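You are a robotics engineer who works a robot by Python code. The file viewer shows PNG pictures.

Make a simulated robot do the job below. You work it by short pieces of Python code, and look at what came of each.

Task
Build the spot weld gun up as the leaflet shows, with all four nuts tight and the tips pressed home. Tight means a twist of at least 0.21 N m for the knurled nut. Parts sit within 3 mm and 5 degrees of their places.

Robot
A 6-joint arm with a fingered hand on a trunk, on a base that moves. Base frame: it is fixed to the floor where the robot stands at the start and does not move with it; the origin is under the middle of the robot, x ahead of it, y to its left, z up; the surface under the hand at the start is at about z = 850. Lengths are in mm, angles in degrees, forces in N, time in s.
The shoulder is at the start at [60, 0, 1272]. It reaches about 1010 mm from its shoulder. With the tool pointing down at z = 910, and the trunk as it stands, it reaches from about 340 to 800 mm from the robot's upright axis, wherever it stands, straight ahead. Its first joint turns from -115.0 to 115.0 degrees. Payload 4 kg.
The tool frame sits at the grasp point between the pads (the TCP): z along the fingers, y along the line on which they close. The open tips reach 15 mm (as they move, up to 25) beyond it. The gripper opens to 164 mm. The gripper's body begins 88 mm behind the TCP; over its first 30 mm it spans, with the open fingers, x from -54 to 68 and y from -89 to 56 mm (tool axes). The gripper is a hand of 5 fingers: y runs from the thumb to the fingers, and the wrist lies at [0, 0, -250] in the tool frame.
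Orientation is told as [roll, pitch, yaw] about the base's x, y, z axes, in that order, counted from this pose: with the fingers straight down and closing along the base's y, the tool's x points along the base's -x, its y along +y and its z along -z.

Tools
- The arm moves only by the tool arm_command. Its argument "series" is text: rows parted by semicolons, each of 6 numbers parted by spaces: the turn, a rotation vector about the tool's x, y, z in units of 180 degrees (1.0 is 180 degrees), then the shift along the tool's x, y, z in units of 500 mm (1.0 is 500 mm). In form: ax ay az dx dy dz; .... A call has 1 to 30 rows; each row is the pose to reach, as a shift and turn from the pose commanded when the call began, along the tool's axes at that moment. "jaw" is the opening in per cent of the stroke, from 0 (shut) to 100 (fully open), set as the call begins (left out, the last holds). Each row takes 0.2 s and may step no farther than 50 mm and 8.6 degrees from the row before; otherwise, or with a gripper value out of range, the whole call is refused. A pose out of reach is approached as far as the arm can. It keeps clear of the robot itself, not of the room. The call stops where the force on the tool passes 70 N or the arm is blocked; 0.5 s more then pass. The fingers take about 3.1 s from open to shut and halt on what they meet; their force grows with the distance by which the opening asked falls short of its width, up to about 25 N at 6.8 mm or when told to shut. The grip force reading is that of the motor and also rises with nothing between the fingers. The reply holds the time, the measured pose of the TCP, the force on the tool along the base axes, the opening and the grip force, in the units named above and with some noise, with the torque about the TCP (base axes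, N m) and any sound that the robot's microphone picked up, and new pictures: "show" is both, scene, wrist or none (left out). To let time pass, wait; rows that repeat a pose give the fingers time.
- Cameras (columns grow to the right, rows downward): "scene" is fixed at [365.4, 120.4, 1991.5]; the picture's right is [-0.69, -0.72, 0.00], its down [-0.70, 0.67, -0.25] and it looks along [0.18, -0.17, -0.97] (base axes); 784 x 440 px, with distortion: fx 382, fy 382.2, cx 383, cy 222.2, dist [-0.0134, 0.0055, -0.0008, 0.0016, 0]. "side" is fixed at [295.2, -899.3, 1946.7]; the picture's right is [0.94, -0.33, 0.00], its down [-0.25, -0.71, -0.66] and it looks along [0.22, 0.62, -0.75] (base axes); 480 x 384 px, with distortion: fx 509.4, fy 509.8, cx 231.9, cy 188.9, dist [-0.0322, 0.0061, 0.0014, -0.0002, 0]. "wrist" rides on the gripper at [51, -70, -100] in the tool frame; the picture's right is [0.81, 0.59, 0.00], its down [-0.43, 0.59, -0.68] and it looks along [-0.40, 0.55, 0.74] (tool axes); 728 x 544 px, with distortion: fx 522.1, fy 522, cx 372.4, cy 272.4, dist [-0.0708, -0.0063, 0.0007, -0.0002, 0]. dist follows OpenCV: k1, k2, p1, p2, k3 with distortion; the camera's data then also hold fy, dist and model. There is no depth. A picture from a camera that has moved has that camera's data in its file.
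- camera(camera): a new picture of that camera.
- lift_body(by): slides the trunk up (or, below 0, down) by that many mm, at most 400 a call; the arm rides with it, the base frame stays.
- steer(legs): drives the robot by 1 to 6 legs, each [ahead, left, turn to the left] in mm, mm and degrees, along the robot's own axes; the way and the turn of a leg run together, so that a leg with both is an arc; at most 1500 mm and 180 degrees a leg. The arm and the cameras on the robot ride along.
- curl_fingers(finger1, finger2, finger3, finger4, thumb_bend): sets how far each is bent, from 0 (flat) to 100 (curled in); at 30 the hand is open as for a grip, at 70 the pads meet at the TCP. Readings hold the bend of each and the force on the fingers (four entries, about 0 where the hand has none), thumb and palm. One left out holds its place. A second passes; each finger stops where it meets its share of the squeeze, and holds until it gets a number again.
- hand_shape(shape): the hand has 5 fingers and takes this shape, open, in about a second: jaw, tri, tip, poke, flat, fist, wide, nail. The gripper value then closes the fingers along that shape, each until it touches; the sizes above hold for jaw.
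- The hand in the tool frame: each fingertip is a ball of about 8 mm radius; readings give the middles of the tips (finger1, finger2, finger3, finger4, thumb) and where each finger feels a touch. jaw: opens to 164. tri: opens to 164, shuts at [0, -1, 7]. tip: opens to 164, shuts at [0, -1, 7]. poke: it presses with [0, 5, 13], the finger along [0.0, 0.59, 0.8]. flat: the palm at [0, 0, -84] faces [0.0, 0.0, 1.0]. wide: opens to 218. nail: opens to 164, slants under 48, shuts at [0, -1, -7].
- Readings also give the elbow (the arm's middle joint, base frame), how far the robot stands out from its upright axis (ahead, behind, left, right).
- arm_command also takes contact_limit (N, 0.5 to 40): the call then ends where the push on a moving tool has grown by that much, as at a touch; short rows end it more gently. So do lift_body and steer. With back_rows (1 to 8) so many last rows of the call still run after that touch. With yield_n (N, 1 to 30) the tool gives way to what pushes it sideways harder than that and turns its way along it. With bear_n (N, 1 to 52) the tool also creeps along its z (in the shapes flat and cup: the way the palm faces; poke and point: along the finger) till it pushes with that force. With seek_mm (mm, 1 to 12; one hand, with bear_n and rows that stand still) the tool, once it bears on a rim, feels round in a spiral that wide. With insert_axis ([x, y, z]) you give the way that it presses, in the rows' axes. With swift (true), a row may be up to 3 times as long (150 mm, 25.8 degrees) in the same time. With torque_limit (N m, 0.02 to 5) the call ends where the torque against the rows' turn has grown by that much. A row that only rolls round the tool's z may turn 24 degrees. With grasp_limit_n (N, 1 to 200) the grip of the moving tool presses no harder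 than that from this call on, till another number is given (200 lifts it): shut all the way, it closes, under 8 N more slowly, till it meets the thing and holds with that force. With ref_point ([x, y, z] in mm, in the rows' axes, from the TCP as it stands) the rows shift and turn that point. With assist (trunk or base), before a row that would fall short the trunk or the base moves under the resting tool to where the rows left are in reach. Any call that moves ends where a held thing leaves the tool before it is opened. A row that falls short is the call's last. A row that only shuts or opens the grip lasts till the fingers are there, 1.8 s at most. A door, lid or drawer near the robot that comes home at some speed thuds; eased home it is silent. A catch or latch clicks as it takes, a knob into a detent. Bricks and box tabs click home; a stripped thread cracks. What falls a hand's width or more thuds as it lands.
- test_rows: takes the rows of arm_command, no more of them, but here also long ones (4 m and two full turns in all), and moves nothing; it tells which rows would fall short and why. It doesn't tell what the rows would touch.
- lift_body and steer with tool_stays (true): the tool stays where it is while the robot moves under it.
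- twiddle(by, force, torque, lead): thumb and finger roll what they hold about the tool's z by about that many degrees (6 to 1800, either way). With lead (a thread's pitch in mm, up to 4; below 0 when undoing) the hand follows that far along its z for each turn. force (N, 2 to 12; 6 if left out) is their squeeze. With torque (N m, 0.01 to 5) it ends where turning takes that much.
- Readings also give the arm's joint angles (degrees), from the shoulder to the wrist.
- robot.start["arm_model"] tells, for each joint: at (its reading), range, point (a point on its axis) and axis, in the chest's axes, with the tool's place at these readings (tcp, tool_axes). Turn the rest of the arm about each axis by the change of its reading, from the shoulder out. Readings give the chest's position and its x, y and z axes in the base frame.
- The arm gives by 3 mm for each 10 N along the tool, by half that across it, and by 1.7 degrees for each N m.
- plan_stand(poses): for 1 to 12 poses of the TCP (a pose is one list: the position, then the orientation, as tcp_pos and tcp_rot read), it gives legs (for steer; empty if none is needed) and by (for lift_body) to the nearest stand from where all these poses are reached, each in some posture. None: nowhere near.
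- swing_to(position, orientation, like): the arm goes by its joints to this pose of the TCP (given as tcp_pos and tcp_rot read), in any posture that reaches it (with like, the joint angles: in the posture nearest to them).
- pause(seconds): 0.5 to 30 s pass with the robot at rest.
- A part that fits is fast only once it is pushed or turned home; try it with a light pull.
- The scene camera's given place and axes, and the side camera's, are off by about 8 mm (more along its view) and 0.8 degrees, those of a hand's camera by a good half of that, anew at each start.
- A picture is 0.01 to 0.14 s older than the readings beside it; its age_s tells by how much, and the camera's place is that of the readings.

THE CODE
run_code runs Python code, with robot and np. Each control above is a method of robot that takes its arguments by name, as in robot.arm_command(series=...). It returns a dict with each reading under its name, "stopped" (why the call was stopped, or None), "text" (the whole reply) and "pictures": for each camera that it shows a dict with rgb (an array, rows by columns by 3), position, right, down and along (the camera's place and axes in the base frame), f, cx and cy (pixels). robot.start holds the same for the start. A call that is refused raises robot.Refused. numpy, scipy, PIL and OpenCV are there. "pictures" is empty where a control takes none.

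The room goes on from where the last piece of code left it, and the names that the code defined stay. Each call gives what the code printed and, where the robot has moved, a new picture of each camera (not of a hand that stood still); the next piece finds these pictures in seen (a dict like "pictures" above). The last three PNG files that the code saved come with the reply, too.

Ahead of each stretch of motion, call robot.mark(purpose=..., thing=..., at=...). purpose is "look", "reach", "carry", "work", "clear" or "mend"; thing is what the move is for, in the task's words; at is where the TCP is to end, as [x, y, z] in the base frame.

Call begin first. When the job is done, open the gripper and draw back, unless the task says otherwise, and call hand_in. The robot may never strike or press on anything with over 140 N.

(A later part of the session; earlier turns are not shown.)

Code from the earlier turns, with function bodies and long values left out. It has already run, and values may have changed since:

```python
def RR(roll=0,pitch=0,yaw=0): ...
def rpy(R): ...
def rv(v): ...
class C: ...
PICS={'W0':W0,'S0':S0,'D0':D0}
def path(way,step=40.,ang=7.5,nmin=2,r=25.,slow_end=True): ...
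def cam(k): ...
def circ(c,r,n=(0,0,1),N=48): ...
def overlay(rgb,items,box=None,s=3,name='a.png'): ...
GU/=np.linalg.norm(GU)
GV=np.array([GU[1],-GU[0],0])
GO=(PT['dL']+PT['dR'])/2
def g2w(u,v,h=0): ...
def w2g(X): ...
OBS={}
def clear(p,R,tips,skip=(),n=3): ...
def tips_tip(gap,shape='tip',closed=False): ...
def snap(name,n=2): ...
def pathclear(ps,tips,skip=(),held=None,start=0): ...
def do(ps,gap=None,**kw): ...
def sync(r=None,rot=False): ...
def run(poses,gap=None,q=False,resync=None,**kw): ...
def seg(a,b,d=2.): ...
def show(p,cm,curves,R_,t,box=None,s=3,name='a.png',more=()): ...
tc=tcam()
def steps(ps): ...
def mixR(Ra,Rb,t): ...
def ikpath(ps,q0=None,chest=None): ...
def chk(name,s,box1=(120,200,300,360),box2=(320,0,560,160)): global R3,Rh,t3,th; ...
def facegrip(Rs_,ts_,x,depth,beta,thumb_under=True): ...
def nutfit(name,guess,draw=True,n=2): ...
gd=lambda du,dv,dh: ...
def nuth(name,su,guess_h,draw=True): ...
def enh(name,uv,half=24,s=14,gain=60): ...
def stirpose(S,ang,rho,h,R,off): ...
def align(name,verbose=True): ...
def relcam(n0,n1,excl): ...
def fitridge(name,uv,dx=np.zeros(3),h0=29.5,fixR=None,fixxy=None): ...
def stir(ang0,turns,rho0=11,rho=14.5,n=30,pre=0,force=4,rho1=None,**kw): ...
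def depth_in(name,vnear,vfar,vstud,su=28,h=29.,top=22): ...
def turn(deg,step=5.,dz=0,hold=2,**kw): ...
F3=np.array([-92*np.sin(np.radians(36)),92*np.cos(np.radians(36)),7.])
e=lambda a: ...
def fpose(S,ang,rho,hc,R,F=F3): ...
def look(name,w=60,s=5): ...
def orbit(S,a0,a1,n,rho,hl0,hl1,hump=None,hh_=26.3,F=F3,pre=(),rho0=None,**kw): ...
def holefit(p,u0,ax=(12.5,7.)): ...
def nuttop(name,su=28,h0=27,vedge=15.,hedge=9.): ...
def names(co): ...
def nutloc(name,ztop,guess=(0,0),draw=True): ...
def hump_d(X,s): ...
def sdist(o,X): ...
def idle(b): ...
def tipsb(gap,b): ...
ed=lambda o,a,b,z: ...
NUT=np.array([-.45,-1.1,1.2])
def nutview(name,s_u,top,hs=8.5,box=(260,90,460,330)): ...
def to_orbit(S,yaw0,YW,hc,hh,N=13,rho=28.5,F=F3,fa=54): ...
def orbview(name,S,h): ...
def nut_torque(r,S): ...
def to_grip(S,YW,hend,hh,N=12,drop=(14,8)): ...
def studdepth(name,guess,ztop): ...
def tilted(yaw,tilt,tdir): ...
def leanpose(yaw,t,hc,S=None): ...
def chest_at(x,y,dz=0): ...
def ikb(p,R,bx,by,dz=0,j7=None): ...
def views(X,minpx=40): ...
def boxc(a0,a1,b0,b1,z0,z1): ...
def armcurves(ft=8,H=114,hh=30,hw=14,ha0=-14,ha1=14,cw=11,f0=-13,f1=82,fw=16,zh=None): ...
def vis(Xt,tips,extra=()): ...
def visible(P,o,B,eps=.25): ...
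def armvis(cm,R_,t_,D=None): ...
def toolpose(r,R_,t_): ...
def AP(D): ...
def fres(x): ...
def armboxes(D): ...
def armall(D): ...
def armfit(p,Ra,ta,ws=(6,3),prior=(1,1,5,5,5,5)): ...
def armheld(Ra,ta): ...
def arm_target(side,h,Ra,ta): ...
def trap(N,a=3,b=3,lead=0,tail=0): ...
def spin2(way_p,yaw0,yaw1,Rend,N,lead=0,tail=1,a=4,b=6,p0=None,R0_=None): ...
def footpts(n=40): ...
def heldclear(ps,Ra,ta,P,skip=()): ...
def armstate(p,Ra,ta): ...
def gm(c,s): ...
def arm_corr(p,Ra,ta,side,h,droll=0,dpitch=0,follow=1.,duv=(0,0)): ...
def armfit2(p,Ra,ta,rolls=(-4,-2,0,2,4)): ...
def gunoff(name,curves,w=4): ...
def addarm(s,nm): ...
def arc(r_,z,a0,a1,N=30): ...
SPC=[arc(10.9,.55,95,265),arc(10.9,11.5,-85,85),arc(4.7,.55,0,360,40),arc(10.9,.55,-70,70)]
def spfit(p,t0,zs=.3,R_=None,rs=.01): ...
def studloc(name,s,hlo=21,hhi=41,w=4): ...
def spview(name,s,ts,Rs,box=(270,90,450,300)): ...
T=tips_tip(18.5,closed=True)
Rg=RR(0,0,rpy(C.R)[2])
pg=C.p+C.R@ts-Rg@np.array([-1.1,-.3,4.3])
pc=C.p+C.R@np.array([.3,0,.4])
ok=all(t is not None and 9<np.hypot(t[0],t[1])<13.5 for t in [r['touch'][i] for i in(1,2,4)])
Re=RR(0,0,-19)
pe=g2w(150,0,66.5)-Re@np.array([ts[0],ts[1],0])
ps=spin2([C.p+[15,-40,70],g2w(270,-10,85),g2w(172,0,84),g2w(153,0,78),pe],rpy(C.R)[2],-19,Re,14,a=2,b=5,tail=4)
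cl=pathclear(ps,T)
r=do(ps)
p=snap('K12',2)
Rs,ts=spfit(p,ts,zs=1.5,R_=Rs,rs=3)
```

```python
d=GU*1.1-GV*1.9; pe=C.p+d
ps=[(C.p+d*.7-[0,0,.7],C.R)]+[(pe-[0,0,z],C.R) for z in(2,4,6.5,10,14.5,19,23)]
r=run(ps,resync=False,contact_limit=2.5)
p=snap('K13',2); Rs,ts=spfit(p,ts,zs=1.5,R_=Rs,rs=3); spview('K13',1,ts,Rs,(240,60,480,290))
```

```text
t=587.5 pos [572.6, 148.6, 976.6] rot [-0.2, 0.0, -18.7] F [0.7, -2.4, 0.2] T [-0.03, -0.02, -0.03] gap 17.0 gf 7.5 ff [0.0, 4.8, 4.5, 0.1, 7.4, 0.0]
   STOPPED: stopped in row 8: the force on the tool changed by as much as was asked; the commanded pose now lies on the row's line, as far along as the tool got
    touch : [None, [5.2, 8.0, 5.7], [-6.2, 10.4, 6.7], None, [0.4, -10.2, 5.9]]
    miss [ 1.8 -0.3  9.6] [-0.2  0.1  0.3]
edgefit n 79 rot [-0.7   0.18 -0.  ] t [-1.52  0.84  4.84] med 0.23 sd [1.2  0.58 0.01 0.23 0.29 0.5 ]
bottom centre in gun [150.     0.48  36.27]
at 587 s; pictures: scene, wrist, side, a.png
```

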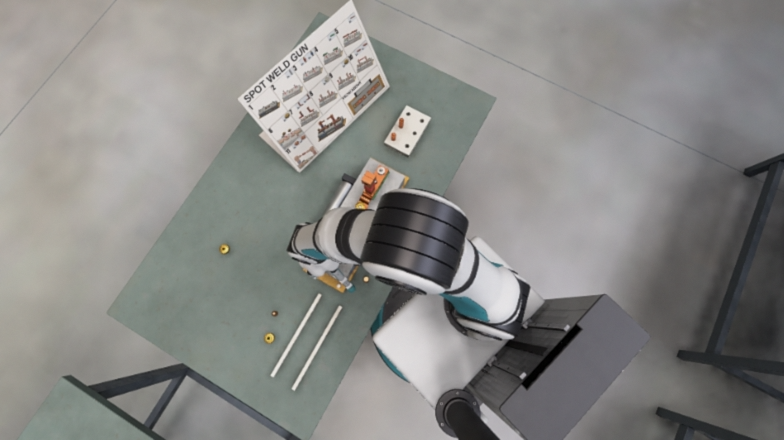

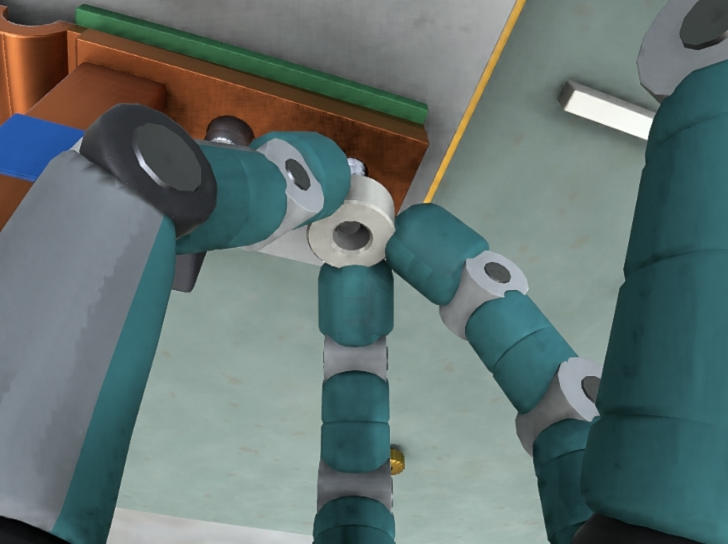

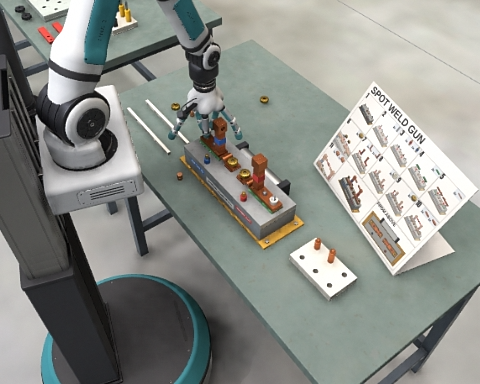

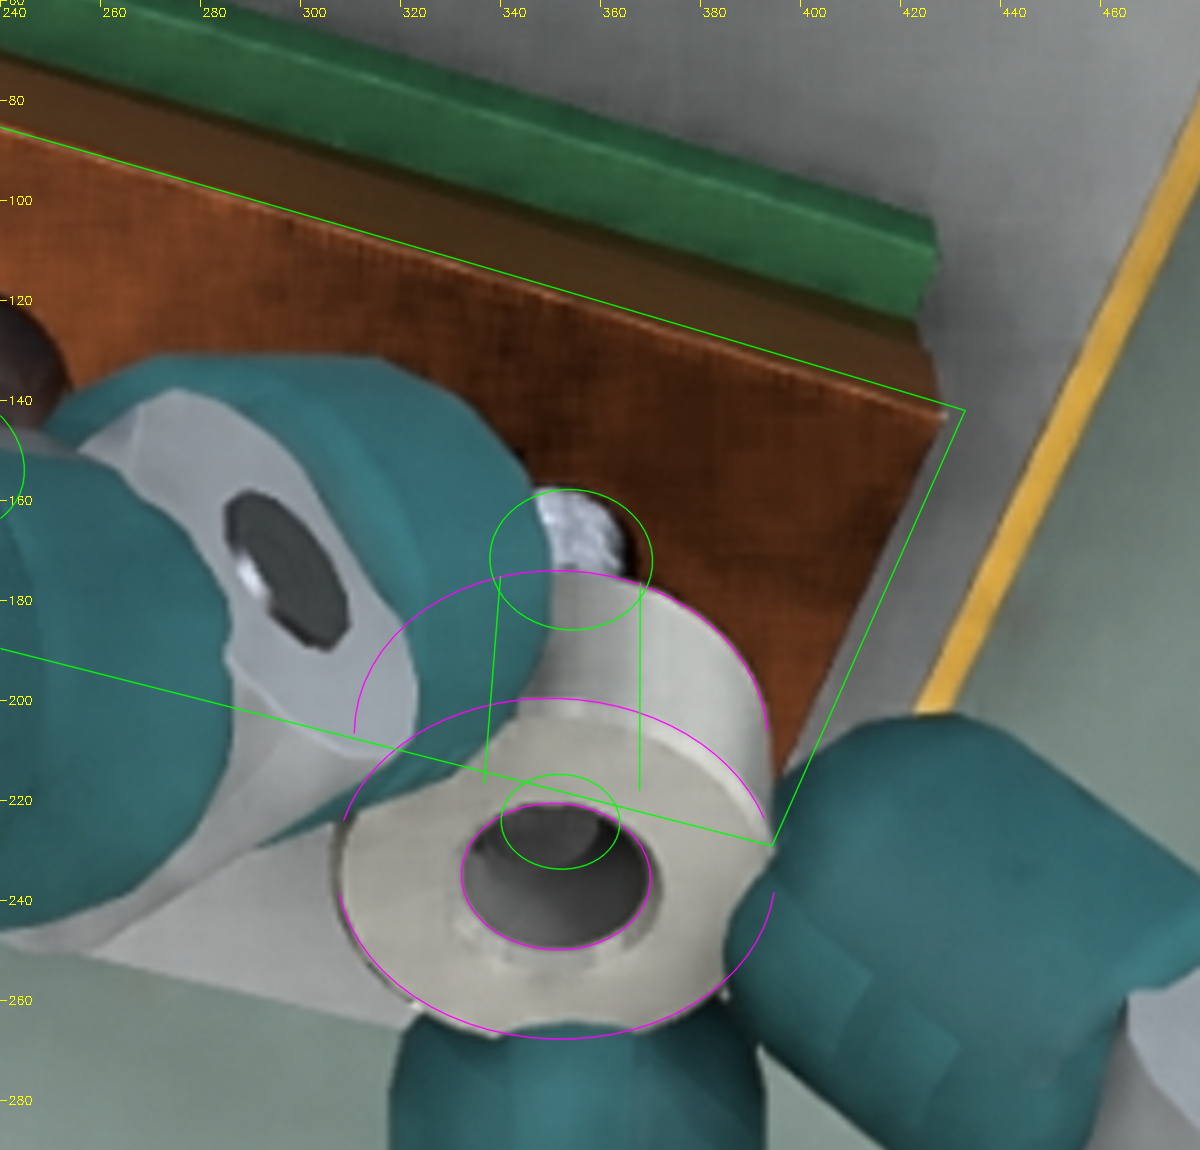

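```python
sync(); C.p=np.array(r['tcp_pos'])+np.array([-.7,.3,0]); d=np.array([.3,-1.1,0])
ps=[(C.p+d-[0,0,z],C.R) for z in(1.5,4.5,8,10.5)]
r=run(ps,resync=False,contact_limit=4)
p=snap('K14',2); Rs,ts=spfit(p,ts,zs=1.5,R_=Rs,rs=3); spview('K14',1,ts,Rs,(240,60,480,290))
print(F3,NUT)
```

```text
t=588.8 pos [573.6, 147.8, 965.7] rot [-0.2, 0.0, -18.7] F [-0.6, -0.4, -0.4] T [-0.01, 0.02, 0.0] gap 16.5 gf 7.7 ff [0.0, 5.0, 5.1, 0.0, 6.1, 0.1]
    touch : [None, [5.1, 9.2, 5.9], [-5.9, 10.1, 6.2], None, [-0.3, -10.5, 6.4]]
    miss [ 1.4  0.  -0.4] [-0.2  0.1  0.3]
edgefit n 75 rot [-1.42 -0.    0.  ] t [-1.43  0.74  4.66] med 0.35 sd [1.34 0.58 0.01 0.25 0.3  0.57]
bottom centre in gun [149.15   1.24  25.55]
[-54.08  74.43   7.  ] [-0.45 -1.1   1.2 ]
at 589 s; pictures: scene, wrist, side, a.png
```

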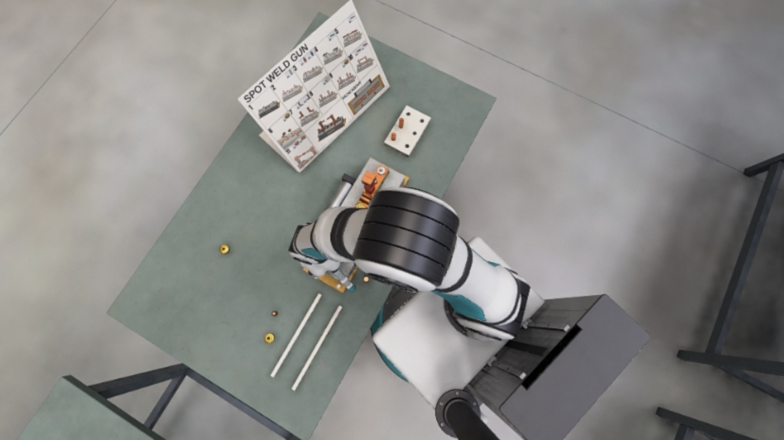

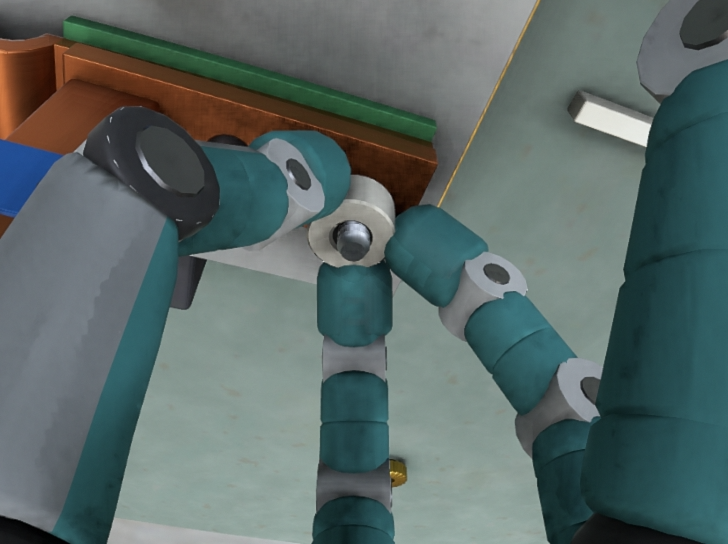

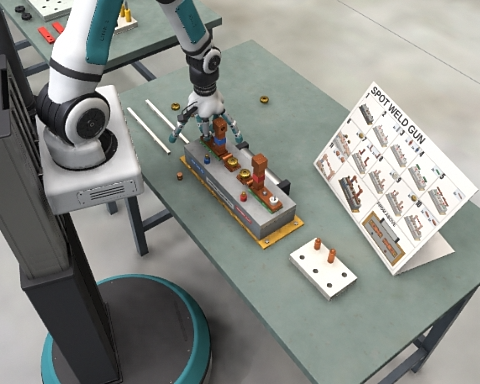

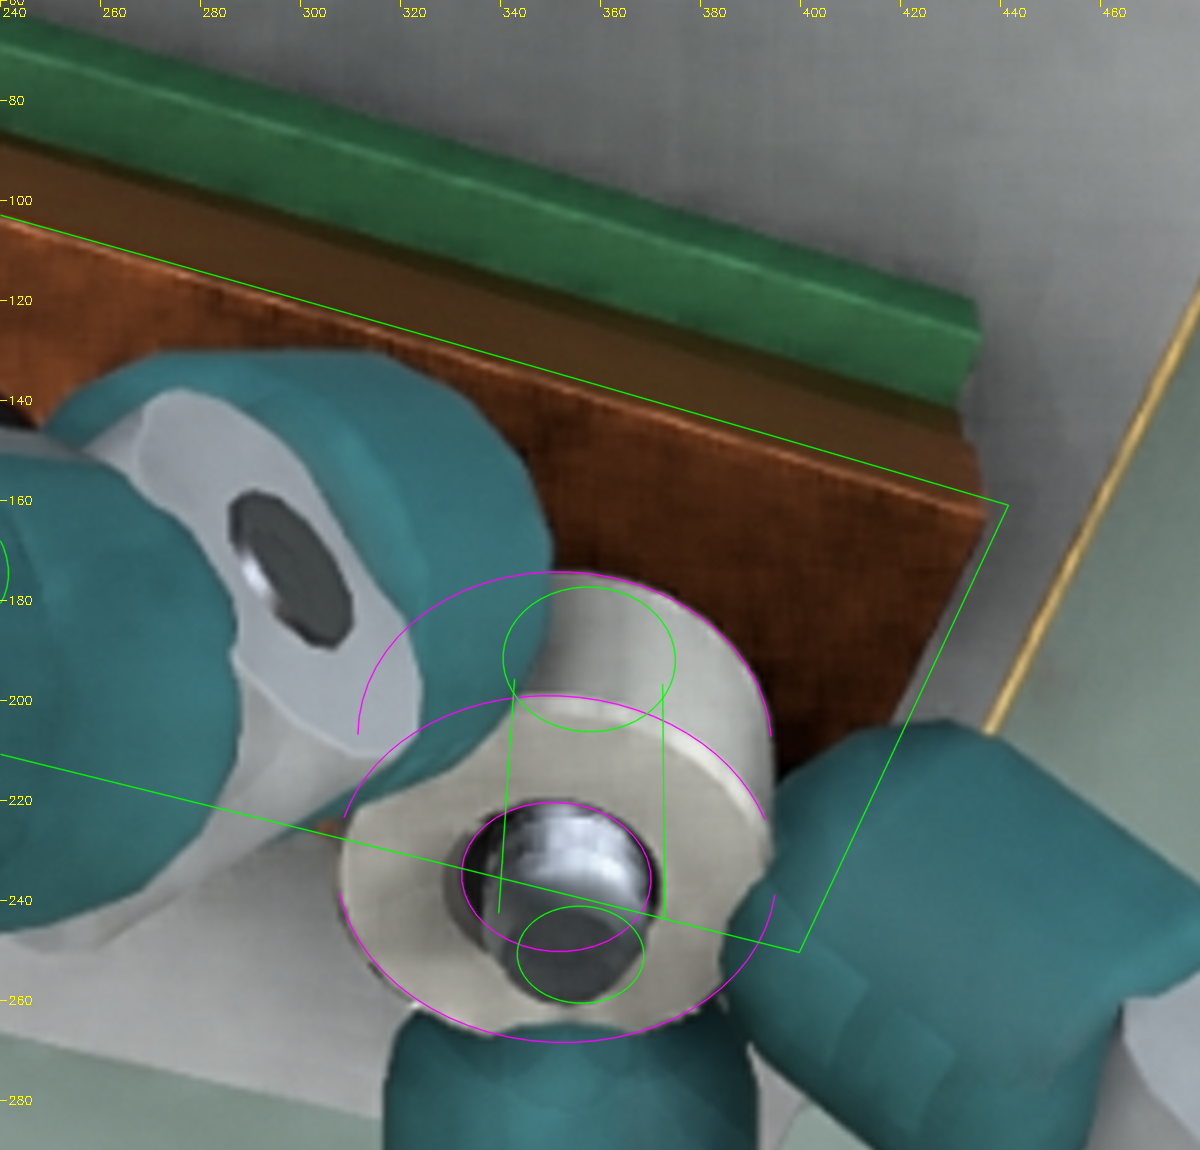

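```python
OBS['spL']=('c',g2w(150,0,0)[:2],11,GO[2]+19,GO[2]+31)
OBS['tipP']=('c',np.array([581,364]),8.5,850.2,870)
print(w2g(np.array([539,419.5,850.2])),w2g(np.array([454.5,478.3,862])),w2g(np.array([531.5,231,862])),w2g(np.array([581,364,870])))
nrm=e(17.46); along=e(107.46)
E0=np.array([454.5,478.3,862.2])+nrm*4.8   # rail's top edge on the far side, at its end
def leanpose(th,du,zclear=0.):
    R=rv(along*th)@RR(0,0,17.46-90)
    # lowest point of fingers 2,3
    tips=np.array([[11.9,16.4,6.3]]); zt=(R@tips[0])[2]-9.0
    pz=850.2+zclear-zt
    E=E0+along*du; n=R[:,2]
    # flat face (z_tool=16.4) through the edge
    s=((E-np.r_[E[:2],pz])@n-16.4)/(nrm@n); p_=np.r_[E[:2],pz]+nrm*s
    return p_,R,R.T@(E-p_)
for th in(35,40,45,50):
    p_,R_,Et=leanpose(th,-72); low=p_+R_@np.array([0,14.3,16.4])
    print(th,p_.round(1),rpy(R_),'edge in tool',Et.round(1),'low rim z',(low[2]-850.2).round(1),clear(p_,R_,tips_tip(24,closed=True),skip=('n3',),n=3))
    for dz in(0,100,180): print('   ',dz,ikb(p_,R_,182.7,-29.3,dz,j7=40))
```

```text
[419.01  47.   -73.28] [500.17 -16.33 -61.48] [241.16 -15.92 -61.48] [353.57  70.7  -53.48]
35 [492.2 414.7 873.8] [-35.     0.   -72.54] edge in tool [ 0.  -3.3 16.4] low rim z 1.9 [(0.5, 'table', 'f2.2'), (9.2, 'rail1', 'f5.2'), (30.7, 'tipP', 'f3.0')]
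    0 ([-51, 67, 74, 20, 70, 22], np.float64(0.0))
    100 ([-51, 82, 63, 20, 67, 21], np.float64(0.0))
    180 ([-51, 96, 47, 20, 68, 21], np.float64(0.0))
40 [491.  414.3 874.6] [-40.     0.   -72.54] edge in tool [ 0.  -0.3 16.4] low rim z 2.6 [(0.5, 'table', 'f2.2'), (10.5, 'rail1', 'f3.2'), (29.8, 'tipP', 'f3.0')]
    0 ([-51, 71, 69, 21, 76, 21], np.float64(0.0))
    100 ([-51, 86, 56, 21, 74, 21], np.float64(0.0))
    180 ([-51, 102, 37, 21, 77, 22], np.float64(0.0))
45 [490.4 414.1 875.3] [-45.     0.   -72.54] edge in tool [-0.   2.1 16.4] low rim z 3.3 [(0.5, 'table', 'f2.2'), (8.5, 'rail1', 'f3.2'), (29.1, 'tipP', 'f3.0')]
    0 ([-50, 75, 64, 23, 82, 21], np.float64(0.0))
    100 ([-50, 90, 49, 23, 82, 21], np.float64(0.0))
    180 ([-50, 115, 12, 22, 93, 25], np.float64(0.1))
50 [490.2 414.1 875.8] [-50.     0.   -72.54] edge in tool [-0.   4.  16.4] low rim z 4.1 [(-0.3, 'table', 'f2.1'), (6.9, 'rail1', 'f2.2'), (28.1, 'tipP', 'f3.0')]
    0 ([-49, 79, 58, 24, 89, 21], np.float64(0.0))
    100 ([-49, 96, 39, 24, 90, 22], np.float64(0.0))
    180 ([-49, 116, 12, 24, 95, 25], np.float64(7.1))
at 589 s; pictures: none, as the robot has not moved
```

```python
sync(rot=True); pc=C.p.copy(); Rc0=C.R.copy()
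Rg=RR(0,0,17.46-90); pg=np.array([539,419.5,866.2]); ph=pg+[0,0,30]
pre=[(pc,Rc0)]*2+[(pc+[0,0,4]+GU*.3,Rc0),(pc+[0,0,14]+GU*1,Rc0),(pc+[0,0,26]+GU*5,Rc0)]
ps2=spin2([pc+[0,0,45]+GU*40,g2w(300,25,70),ph+[0,-10,45],ph+[0,0,12],ph],rpy(Rc0)[2],-72.54,Rg,14,a=1.2,b=5,lead=1,tail=2,p0=pre[-1][0],R0_=Rc0)
ps=pre+ps2; cl=pathclear(ps,tips_tip(30),start=2),pathclear(ps,tips_tip(40),start=6); print(steps(ps),cl,clear(pg,Rg,tips_tip(24,closed=True),skip=('n3','table')))
assert cl[0][0][0]>2 and cl[1][0][0]>4
robot.mark(purpose="clear",thing="white spacer",at=list(pre[-1][0].round()))
r=run(pre,gap=30,resync=False)
p=snap('K15',2); c=cam('K15')
overlay(p['rgb'],[(c,circ(g2w(150,0,31),11),(255,0,255)),(c,circ(g2w(150,0,19),11),(255,0,255)),(c,circ(g2w(150,0,44),3),(0,255,0))],(270,70,430,230),4,'b.png')
robot.mark(purpose="reach",thing="upside-down knurled nut",at=list(pg.round()))
r=do(ps2,gap=38)
X=nutloc('M1',r['tcp_pos'][2]-865.5)
```

```text
(np.float64(28.0), np.float64(6.1)) ([(4.1, 'Lhead', 'palm', 2), (4.3, 'spL', 'f2.2', 2), (10.3, 'Lcol', 'f5.1', 3), (14.6, 'studL', 'f5.2', 5)], [(18.7, 'studL', 'f5.2', 6), (19.7, 'n3', 'f5.2', 18), (21.7, 'Lhead', 'f5.0', 6), (31.0, 'table', 'f5.2', 18)]) [(20.5, 'rail1', 'f5.1'), (26.7, 'tipP', 'f3.1'), (75.8, 'rail2', 'f5.0')]
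t=591.1 pos [571.1, 153.1, 992.2] rot [-0.2, -0.1, -18.7] F [-0.3, 0.7, 0.3] T [0.02, -0.05, 0.03] gap 29.1 gf 0.2 ff [0.0, 0.0, 0.0, 0.1, 0.0, 0.1]
    miss [-1.   0.5  0.5] [-0.  -0.1 -0. ]
t=594.2 pos [539.5, 422.7, 896.3] rot [0.2, -0.1, -72.4] F [0.8, 0.9, -0.5] T [-0.01, 0.01, 0.01] gap 37.1 gf 0.0 ff [0.0, 0.0, 0.0, 0.1, 0.0, 0.0]
    miss [0.5 3.2 0.1] [-0.  -0.2  0.1]
hole [345.9 176.5] [15.1 13.3] tool [-2.46 -1.35 30.8 ]
at 594 s; pictures: scene, wrist, side, b.png, a.png
```

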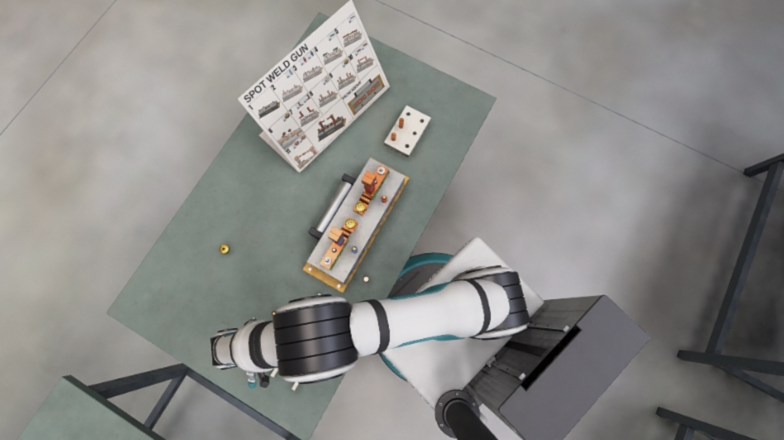

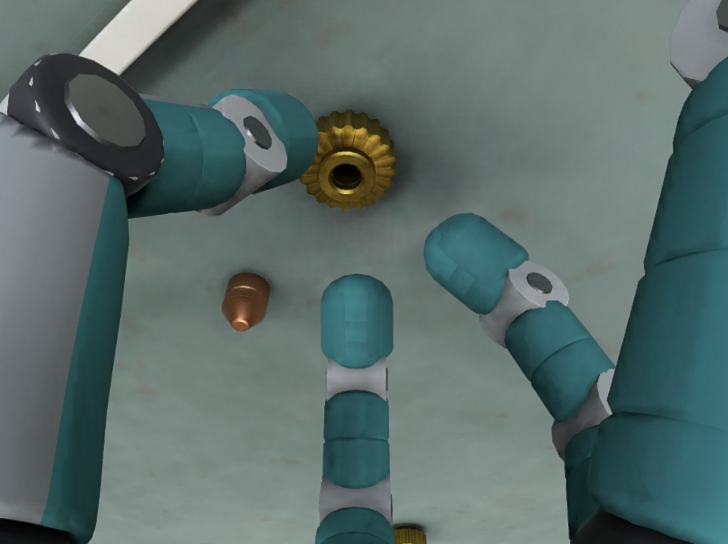

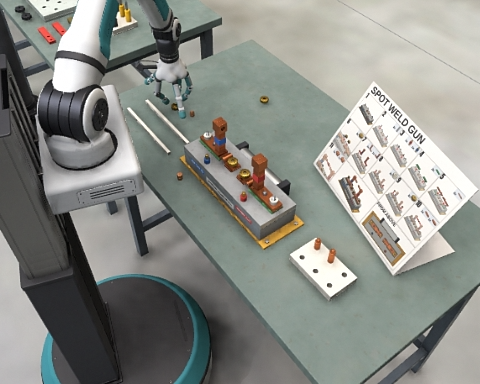

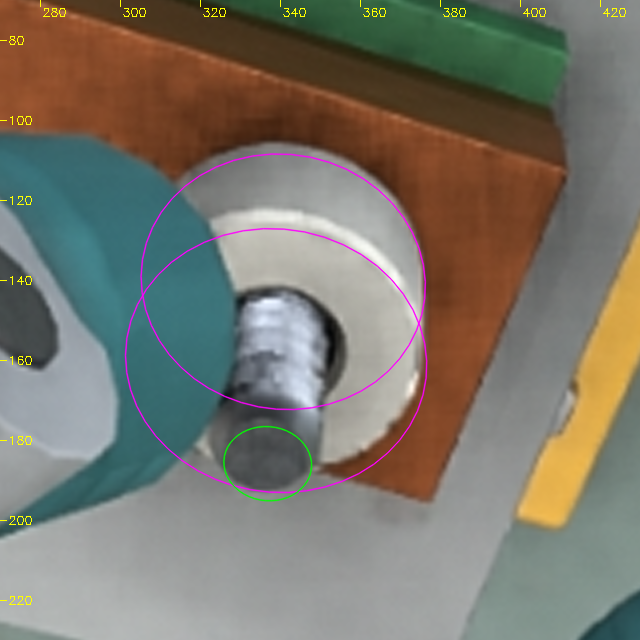

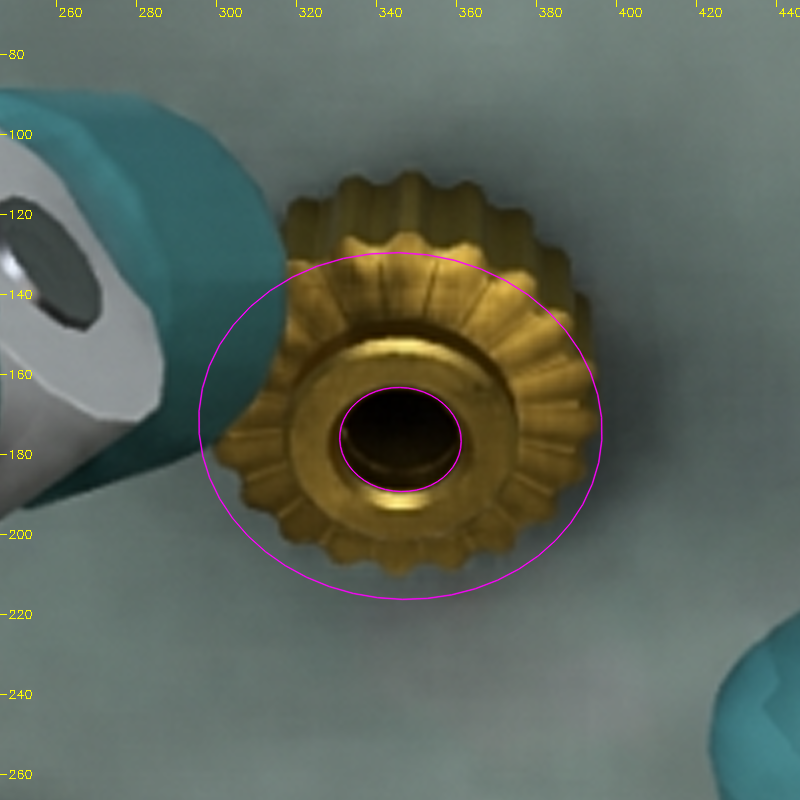

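```python
sync(rot=True)
Rg=RR(0,0,rpy(C.R)[2]); pg=C.p+C.R@np.array([-2.75,-.9,0])-Rg@np.array([0,.2,0]); pg[2]=865.2
ps=path([(np.r_[pg[:2],pg[2]+17],Rg),(pg,Rg)],step=10,r=4)
r=do(ps,gap=34,resync=False,contact_limit=6)
X=nutloc('M2',r['tcp_pos'][2]-864.7); print(r['fingertips'])
```

```text
t=596.1 pos [537.4, 417.8, 866.1] rot [-0.1, 0.4, -72.3] F [0.1, -0.1, 0.7] T [-0.03, 0.01, 0.02] gap 34.0 gf 0.0 ff [0.0, 0.0, 0.1, 0.0, 0.0, 0.1]
    miss [-1.9 -1.9  0.9] [0.4 0.2 0.1]
hole [362.3 242. ] [17.7 14. ] tool [1.47 1.54 1.4 ]
[[109.0, -34.6, -6.9], [15.1, 19.8, 5.7], [-14.2, 20.2, 5.7], [-112.0, -36.5, -10.4], [0.6, -24.8, 6.5]]
at 596 s; pictures: scene, wrist, side, a.png
```

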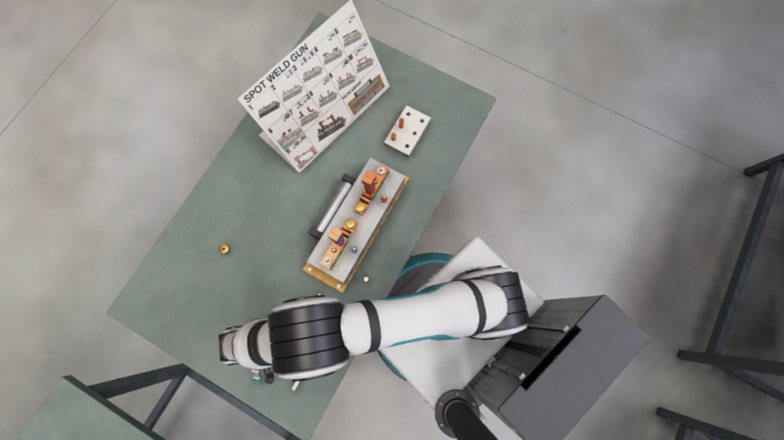

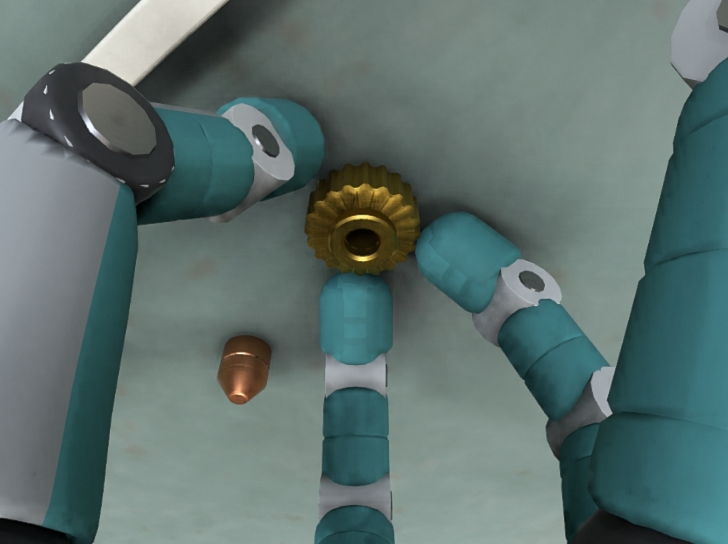

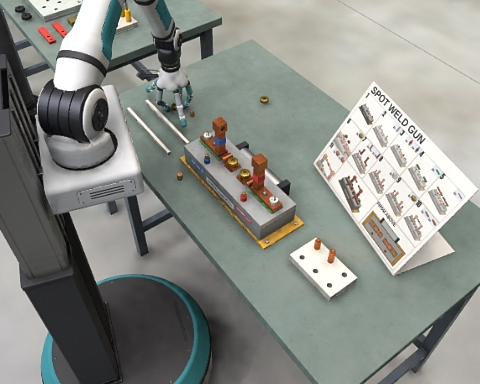

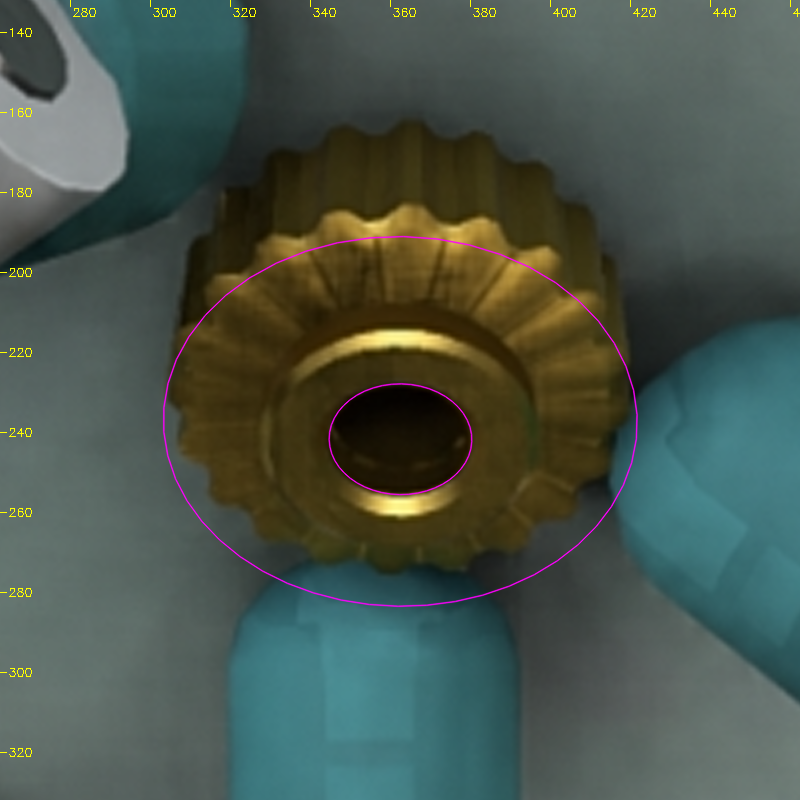

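```python
pc=C.p+C.R@np.array([1.3,1.1,1.6])
r=run([(pc,C.R)]*2,resync=False)
r=run([(pc,C.R)]*3,gap=0,grasp_limit_n=6,resync=False)
X=nutloc('M3',r['tcp_pos'][2]-864.7); print(r['fingertips'])
```

```text
t=596.8 pos [537.7, 417.9, 865.2] rot [-0.1, 0.4, -72.3] F [-0.1, -0.5, 1.2] T [-0.08, 0.04, 0.01] gap 33.5 gf 0.1 ff [0.0, 0.0, 0.7, 0.0, 1.5, 0.1]
    touch : [None, None, [-14.6, 16.7, 16.2], None, [-2.9, -25.6, 15.6]]
    miss [-2.2 -3.4  1.6] [0.4 0.2 0.1]
t=597.9 pos [538.0, 418.2, 864.8] rot [0.0, 0.4, -72.3] F [1.0, -0.2, 1.8] T [0.02, -0.04, -0.02] gap 24.1 gf 5.8 ff [0.1, 2.8, 4.5, 0.0, 4.8, 0.1]
    mean force : [-0.08, -0.11, 2.97]
    touch : [None, [7.1, 11.5, 6.5], [-9.7, 11.5, 9.9], None, [-0.4, -11.9, 6.1]]
    miss [-1.9 -3.1  1.2] [0.4 0.1 0.1]
hole [354.  241.6] [17.6 14.4] tool [ 0.6  -0.56  0.1 ]
[[105.8, -34.6, -5.0], [12.0, 15.6, 6.4], [-12.3, 15.7, 5.7], [-106.5, -34.1, -4.8], [-0.4, -18.3, 5.9]]
at 598 s; pictures: scene, wrist, side, a.png
```

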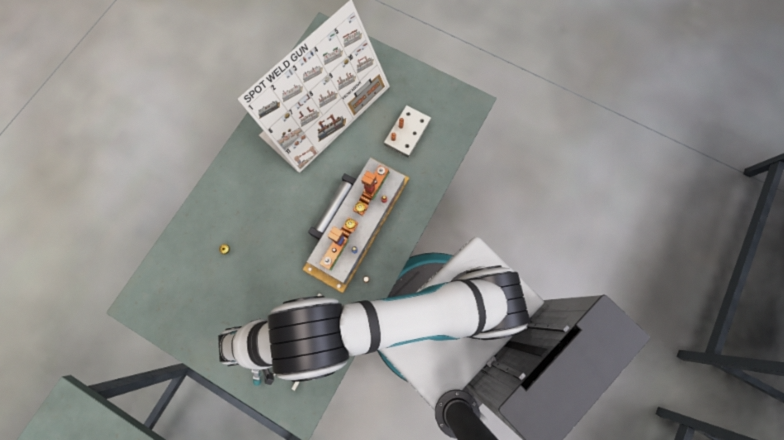

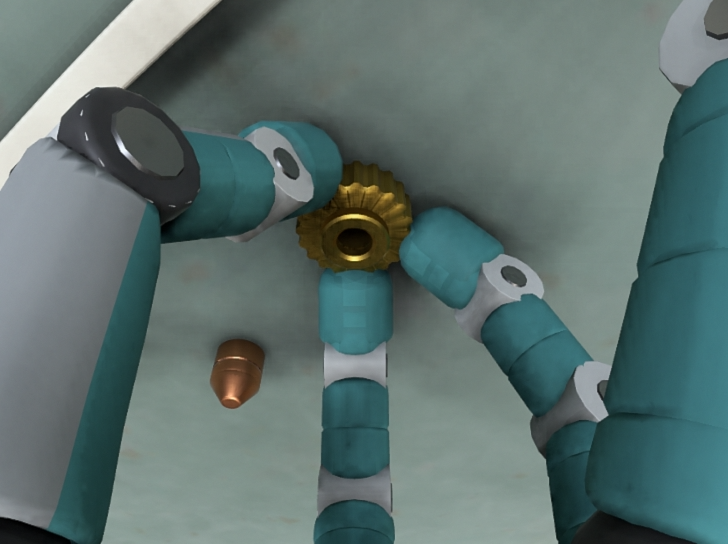

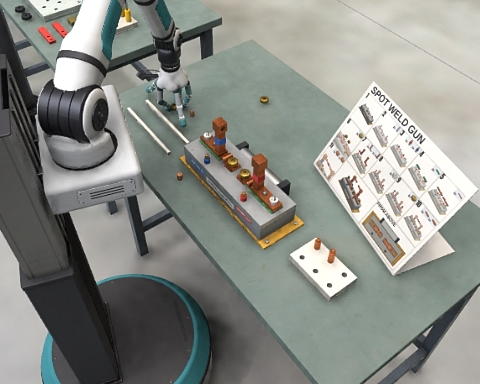

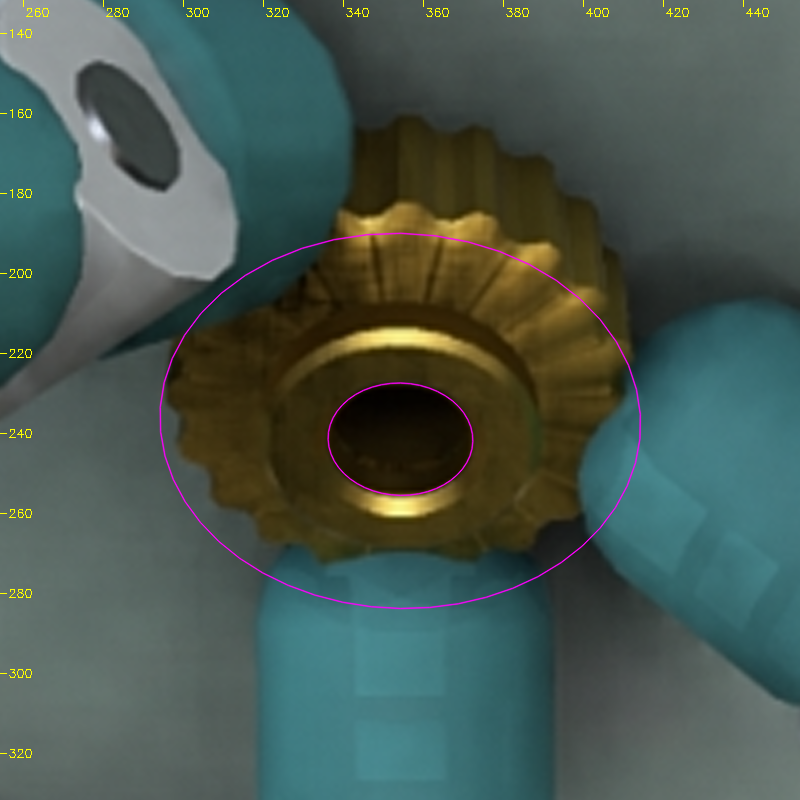

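```python
robot.mark(purpose="mend",thing="upside-down knurled nut",at=list(leanpose(43,-72)[0].round()))
r=run([(C.p+[0,0,2],C.R),(C.p+[0,0,5],C.R),(C.p+[-1,0,8],C.R)],resync=False)
X=nutloc('M4',1.5); print(r['fingertips'])
```

```text
t=599.0 pos [538.0, 418.9, 873.0] rot [-0.1, 0.4, -72.3] F [-1.1, -0.2, -0.3] T [0.02, -0.01, 0.01] gap 23.3 gf 6.2 ff [0.0, 2.9, 3.5, 0.0, 4.7, 0.1]
    touch : [None, [8.0, 11.8, 5.9], [-7.4, 11.2, 6.4], None, [0.2, -12.5, 6.6]]
    miss [-0.9 -2.4  1.4] [0.4 0.2 0.1]
hole [353.8 241. ] [17.8 13.9] tool [-0.04  0.14  1.5 ]
[[93.9, -30.5, 2.9], [11.1, 15.8, 5.7], [-11.6, 16.1, 7.5], [-98.2, -32.5, 2.1], [-0.4, -18.3, 5.9]]
at 599 s; pictures: scene, wrist, side, a.png
```

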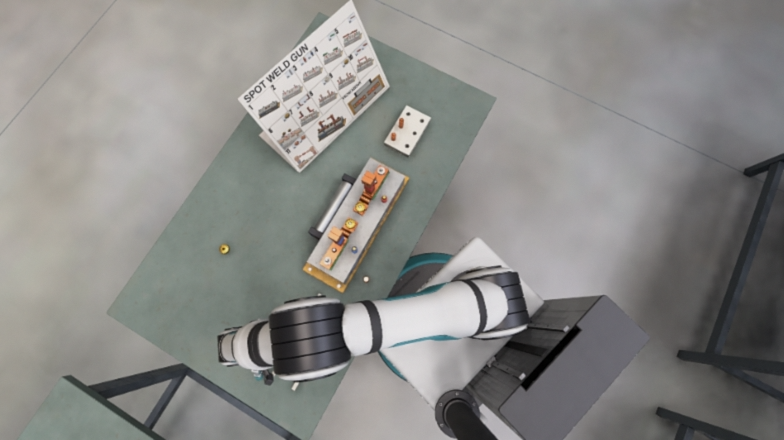

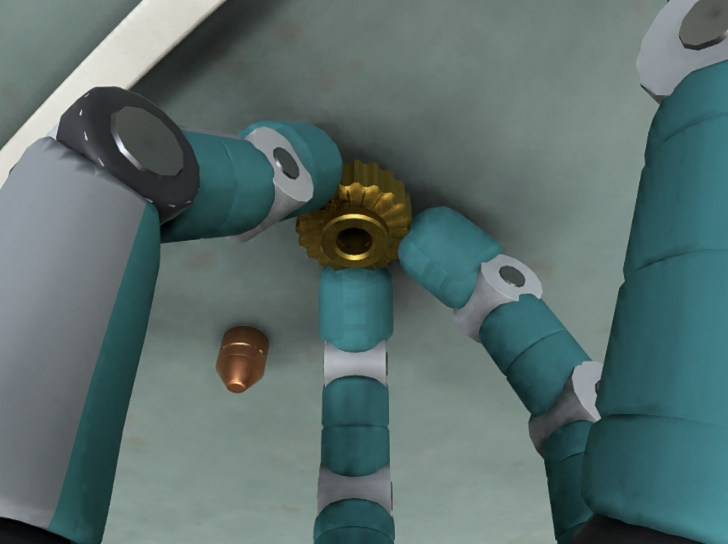

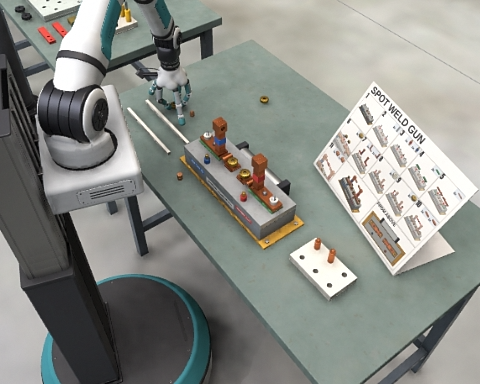

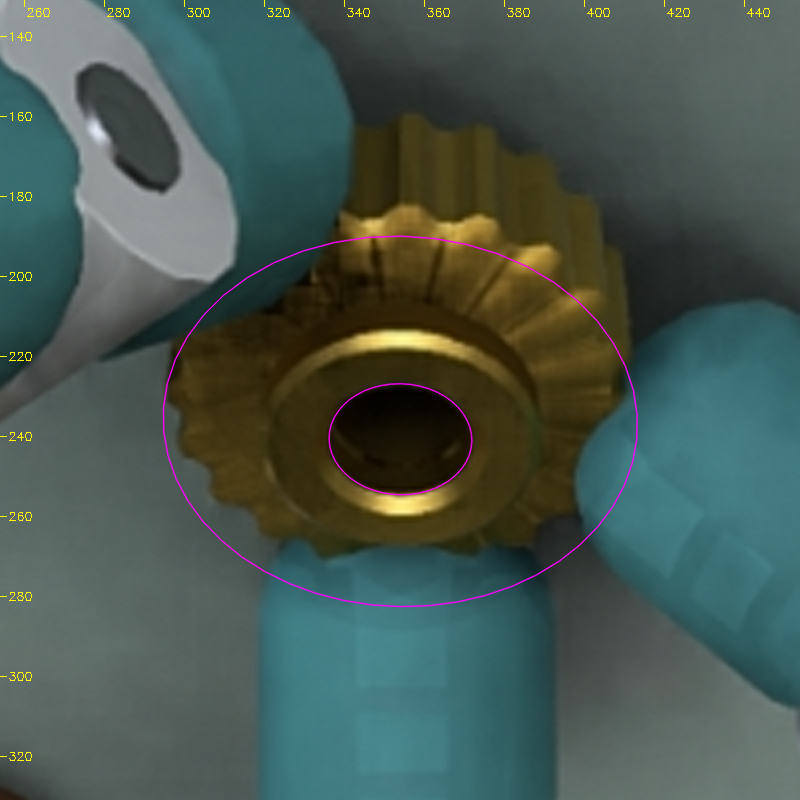

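```python
sync(rot=True)
pl,Rl,Et=leanpose(43,-70,zclear=.8); pa=pl-Rl[:,2]*4.5
ps=[]; N=9; p0=C.p.copy(); R0c=C.R.copy()
for s_ in trap(N,2,2.5): ps.append((p0+(pa-p0)*s_+[0,0,3*np.sin(np.pi*s_)],mixR(R0c,Rl,s_)))
Tn=tips_tip(24,closed=True); heldn=np.array([[14*np.cos(t),14*np.sin(t),16,.5] for t in np.linspace(0,6.28,24)]+[[0,y,16,.5] for y in np.linspace(-14,14,15)])
print(steps(ps),pathclear(ps,Tn,skip=('n3',),held=heldn),ikpath(ps)[-1].round())
r=do(ps,resync=False)
X=nutloc('M5',1.5); c=cam('M5'); p=PICS['M5']
railcv=[seg(E0+along*-130,E0+along*0),seg(E0+along*-130-nrm*9.6,E0-nrm*9.6),seg(E0+along*-130-[0,0,12],E0-[0,0,12])]
overlay(p['rgb'],[(c,x,(0,255,0)) for x in railcv],None,1.6,'b.png');
```

```text
(np.float64(6.9), np.float64(6.1)) [(4.4, 'rail1', 'held', 8), (4.6, 'table', 'f2.2', 8), (47.3, 'tipP', 'held', 0), (63.8, 'rail2', 'held', 8)] [-50.  72.   0.  66.  22.  80.  21.   0.]
t=601.1 pos [492.5, 416.8, 878.2] rot [-42.9, -0.3, -72.8] F [-0.1, -0.1, -0.9] T [0.0, 0.0, -0.02] gap 24.4 gf 5.9 ff [0.0, 3.3, 3.9, 0.1, 4.4, 0.0]
    touch : [None, [6.7, 11.6, 5.9], [-7.2, 10.9, 6.4], None, [-0.3, -12.1, 5.9]]
    miss [ 0.5  0.1 -0.9] [-0.3 -0.2 -0.3]
hole [353.1 239.6] [18.5 14.6] tool [ 0.09 -0.3   1.5 ]
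at 601 s; pictures: scene, wrist, side, a.png, b.png
```

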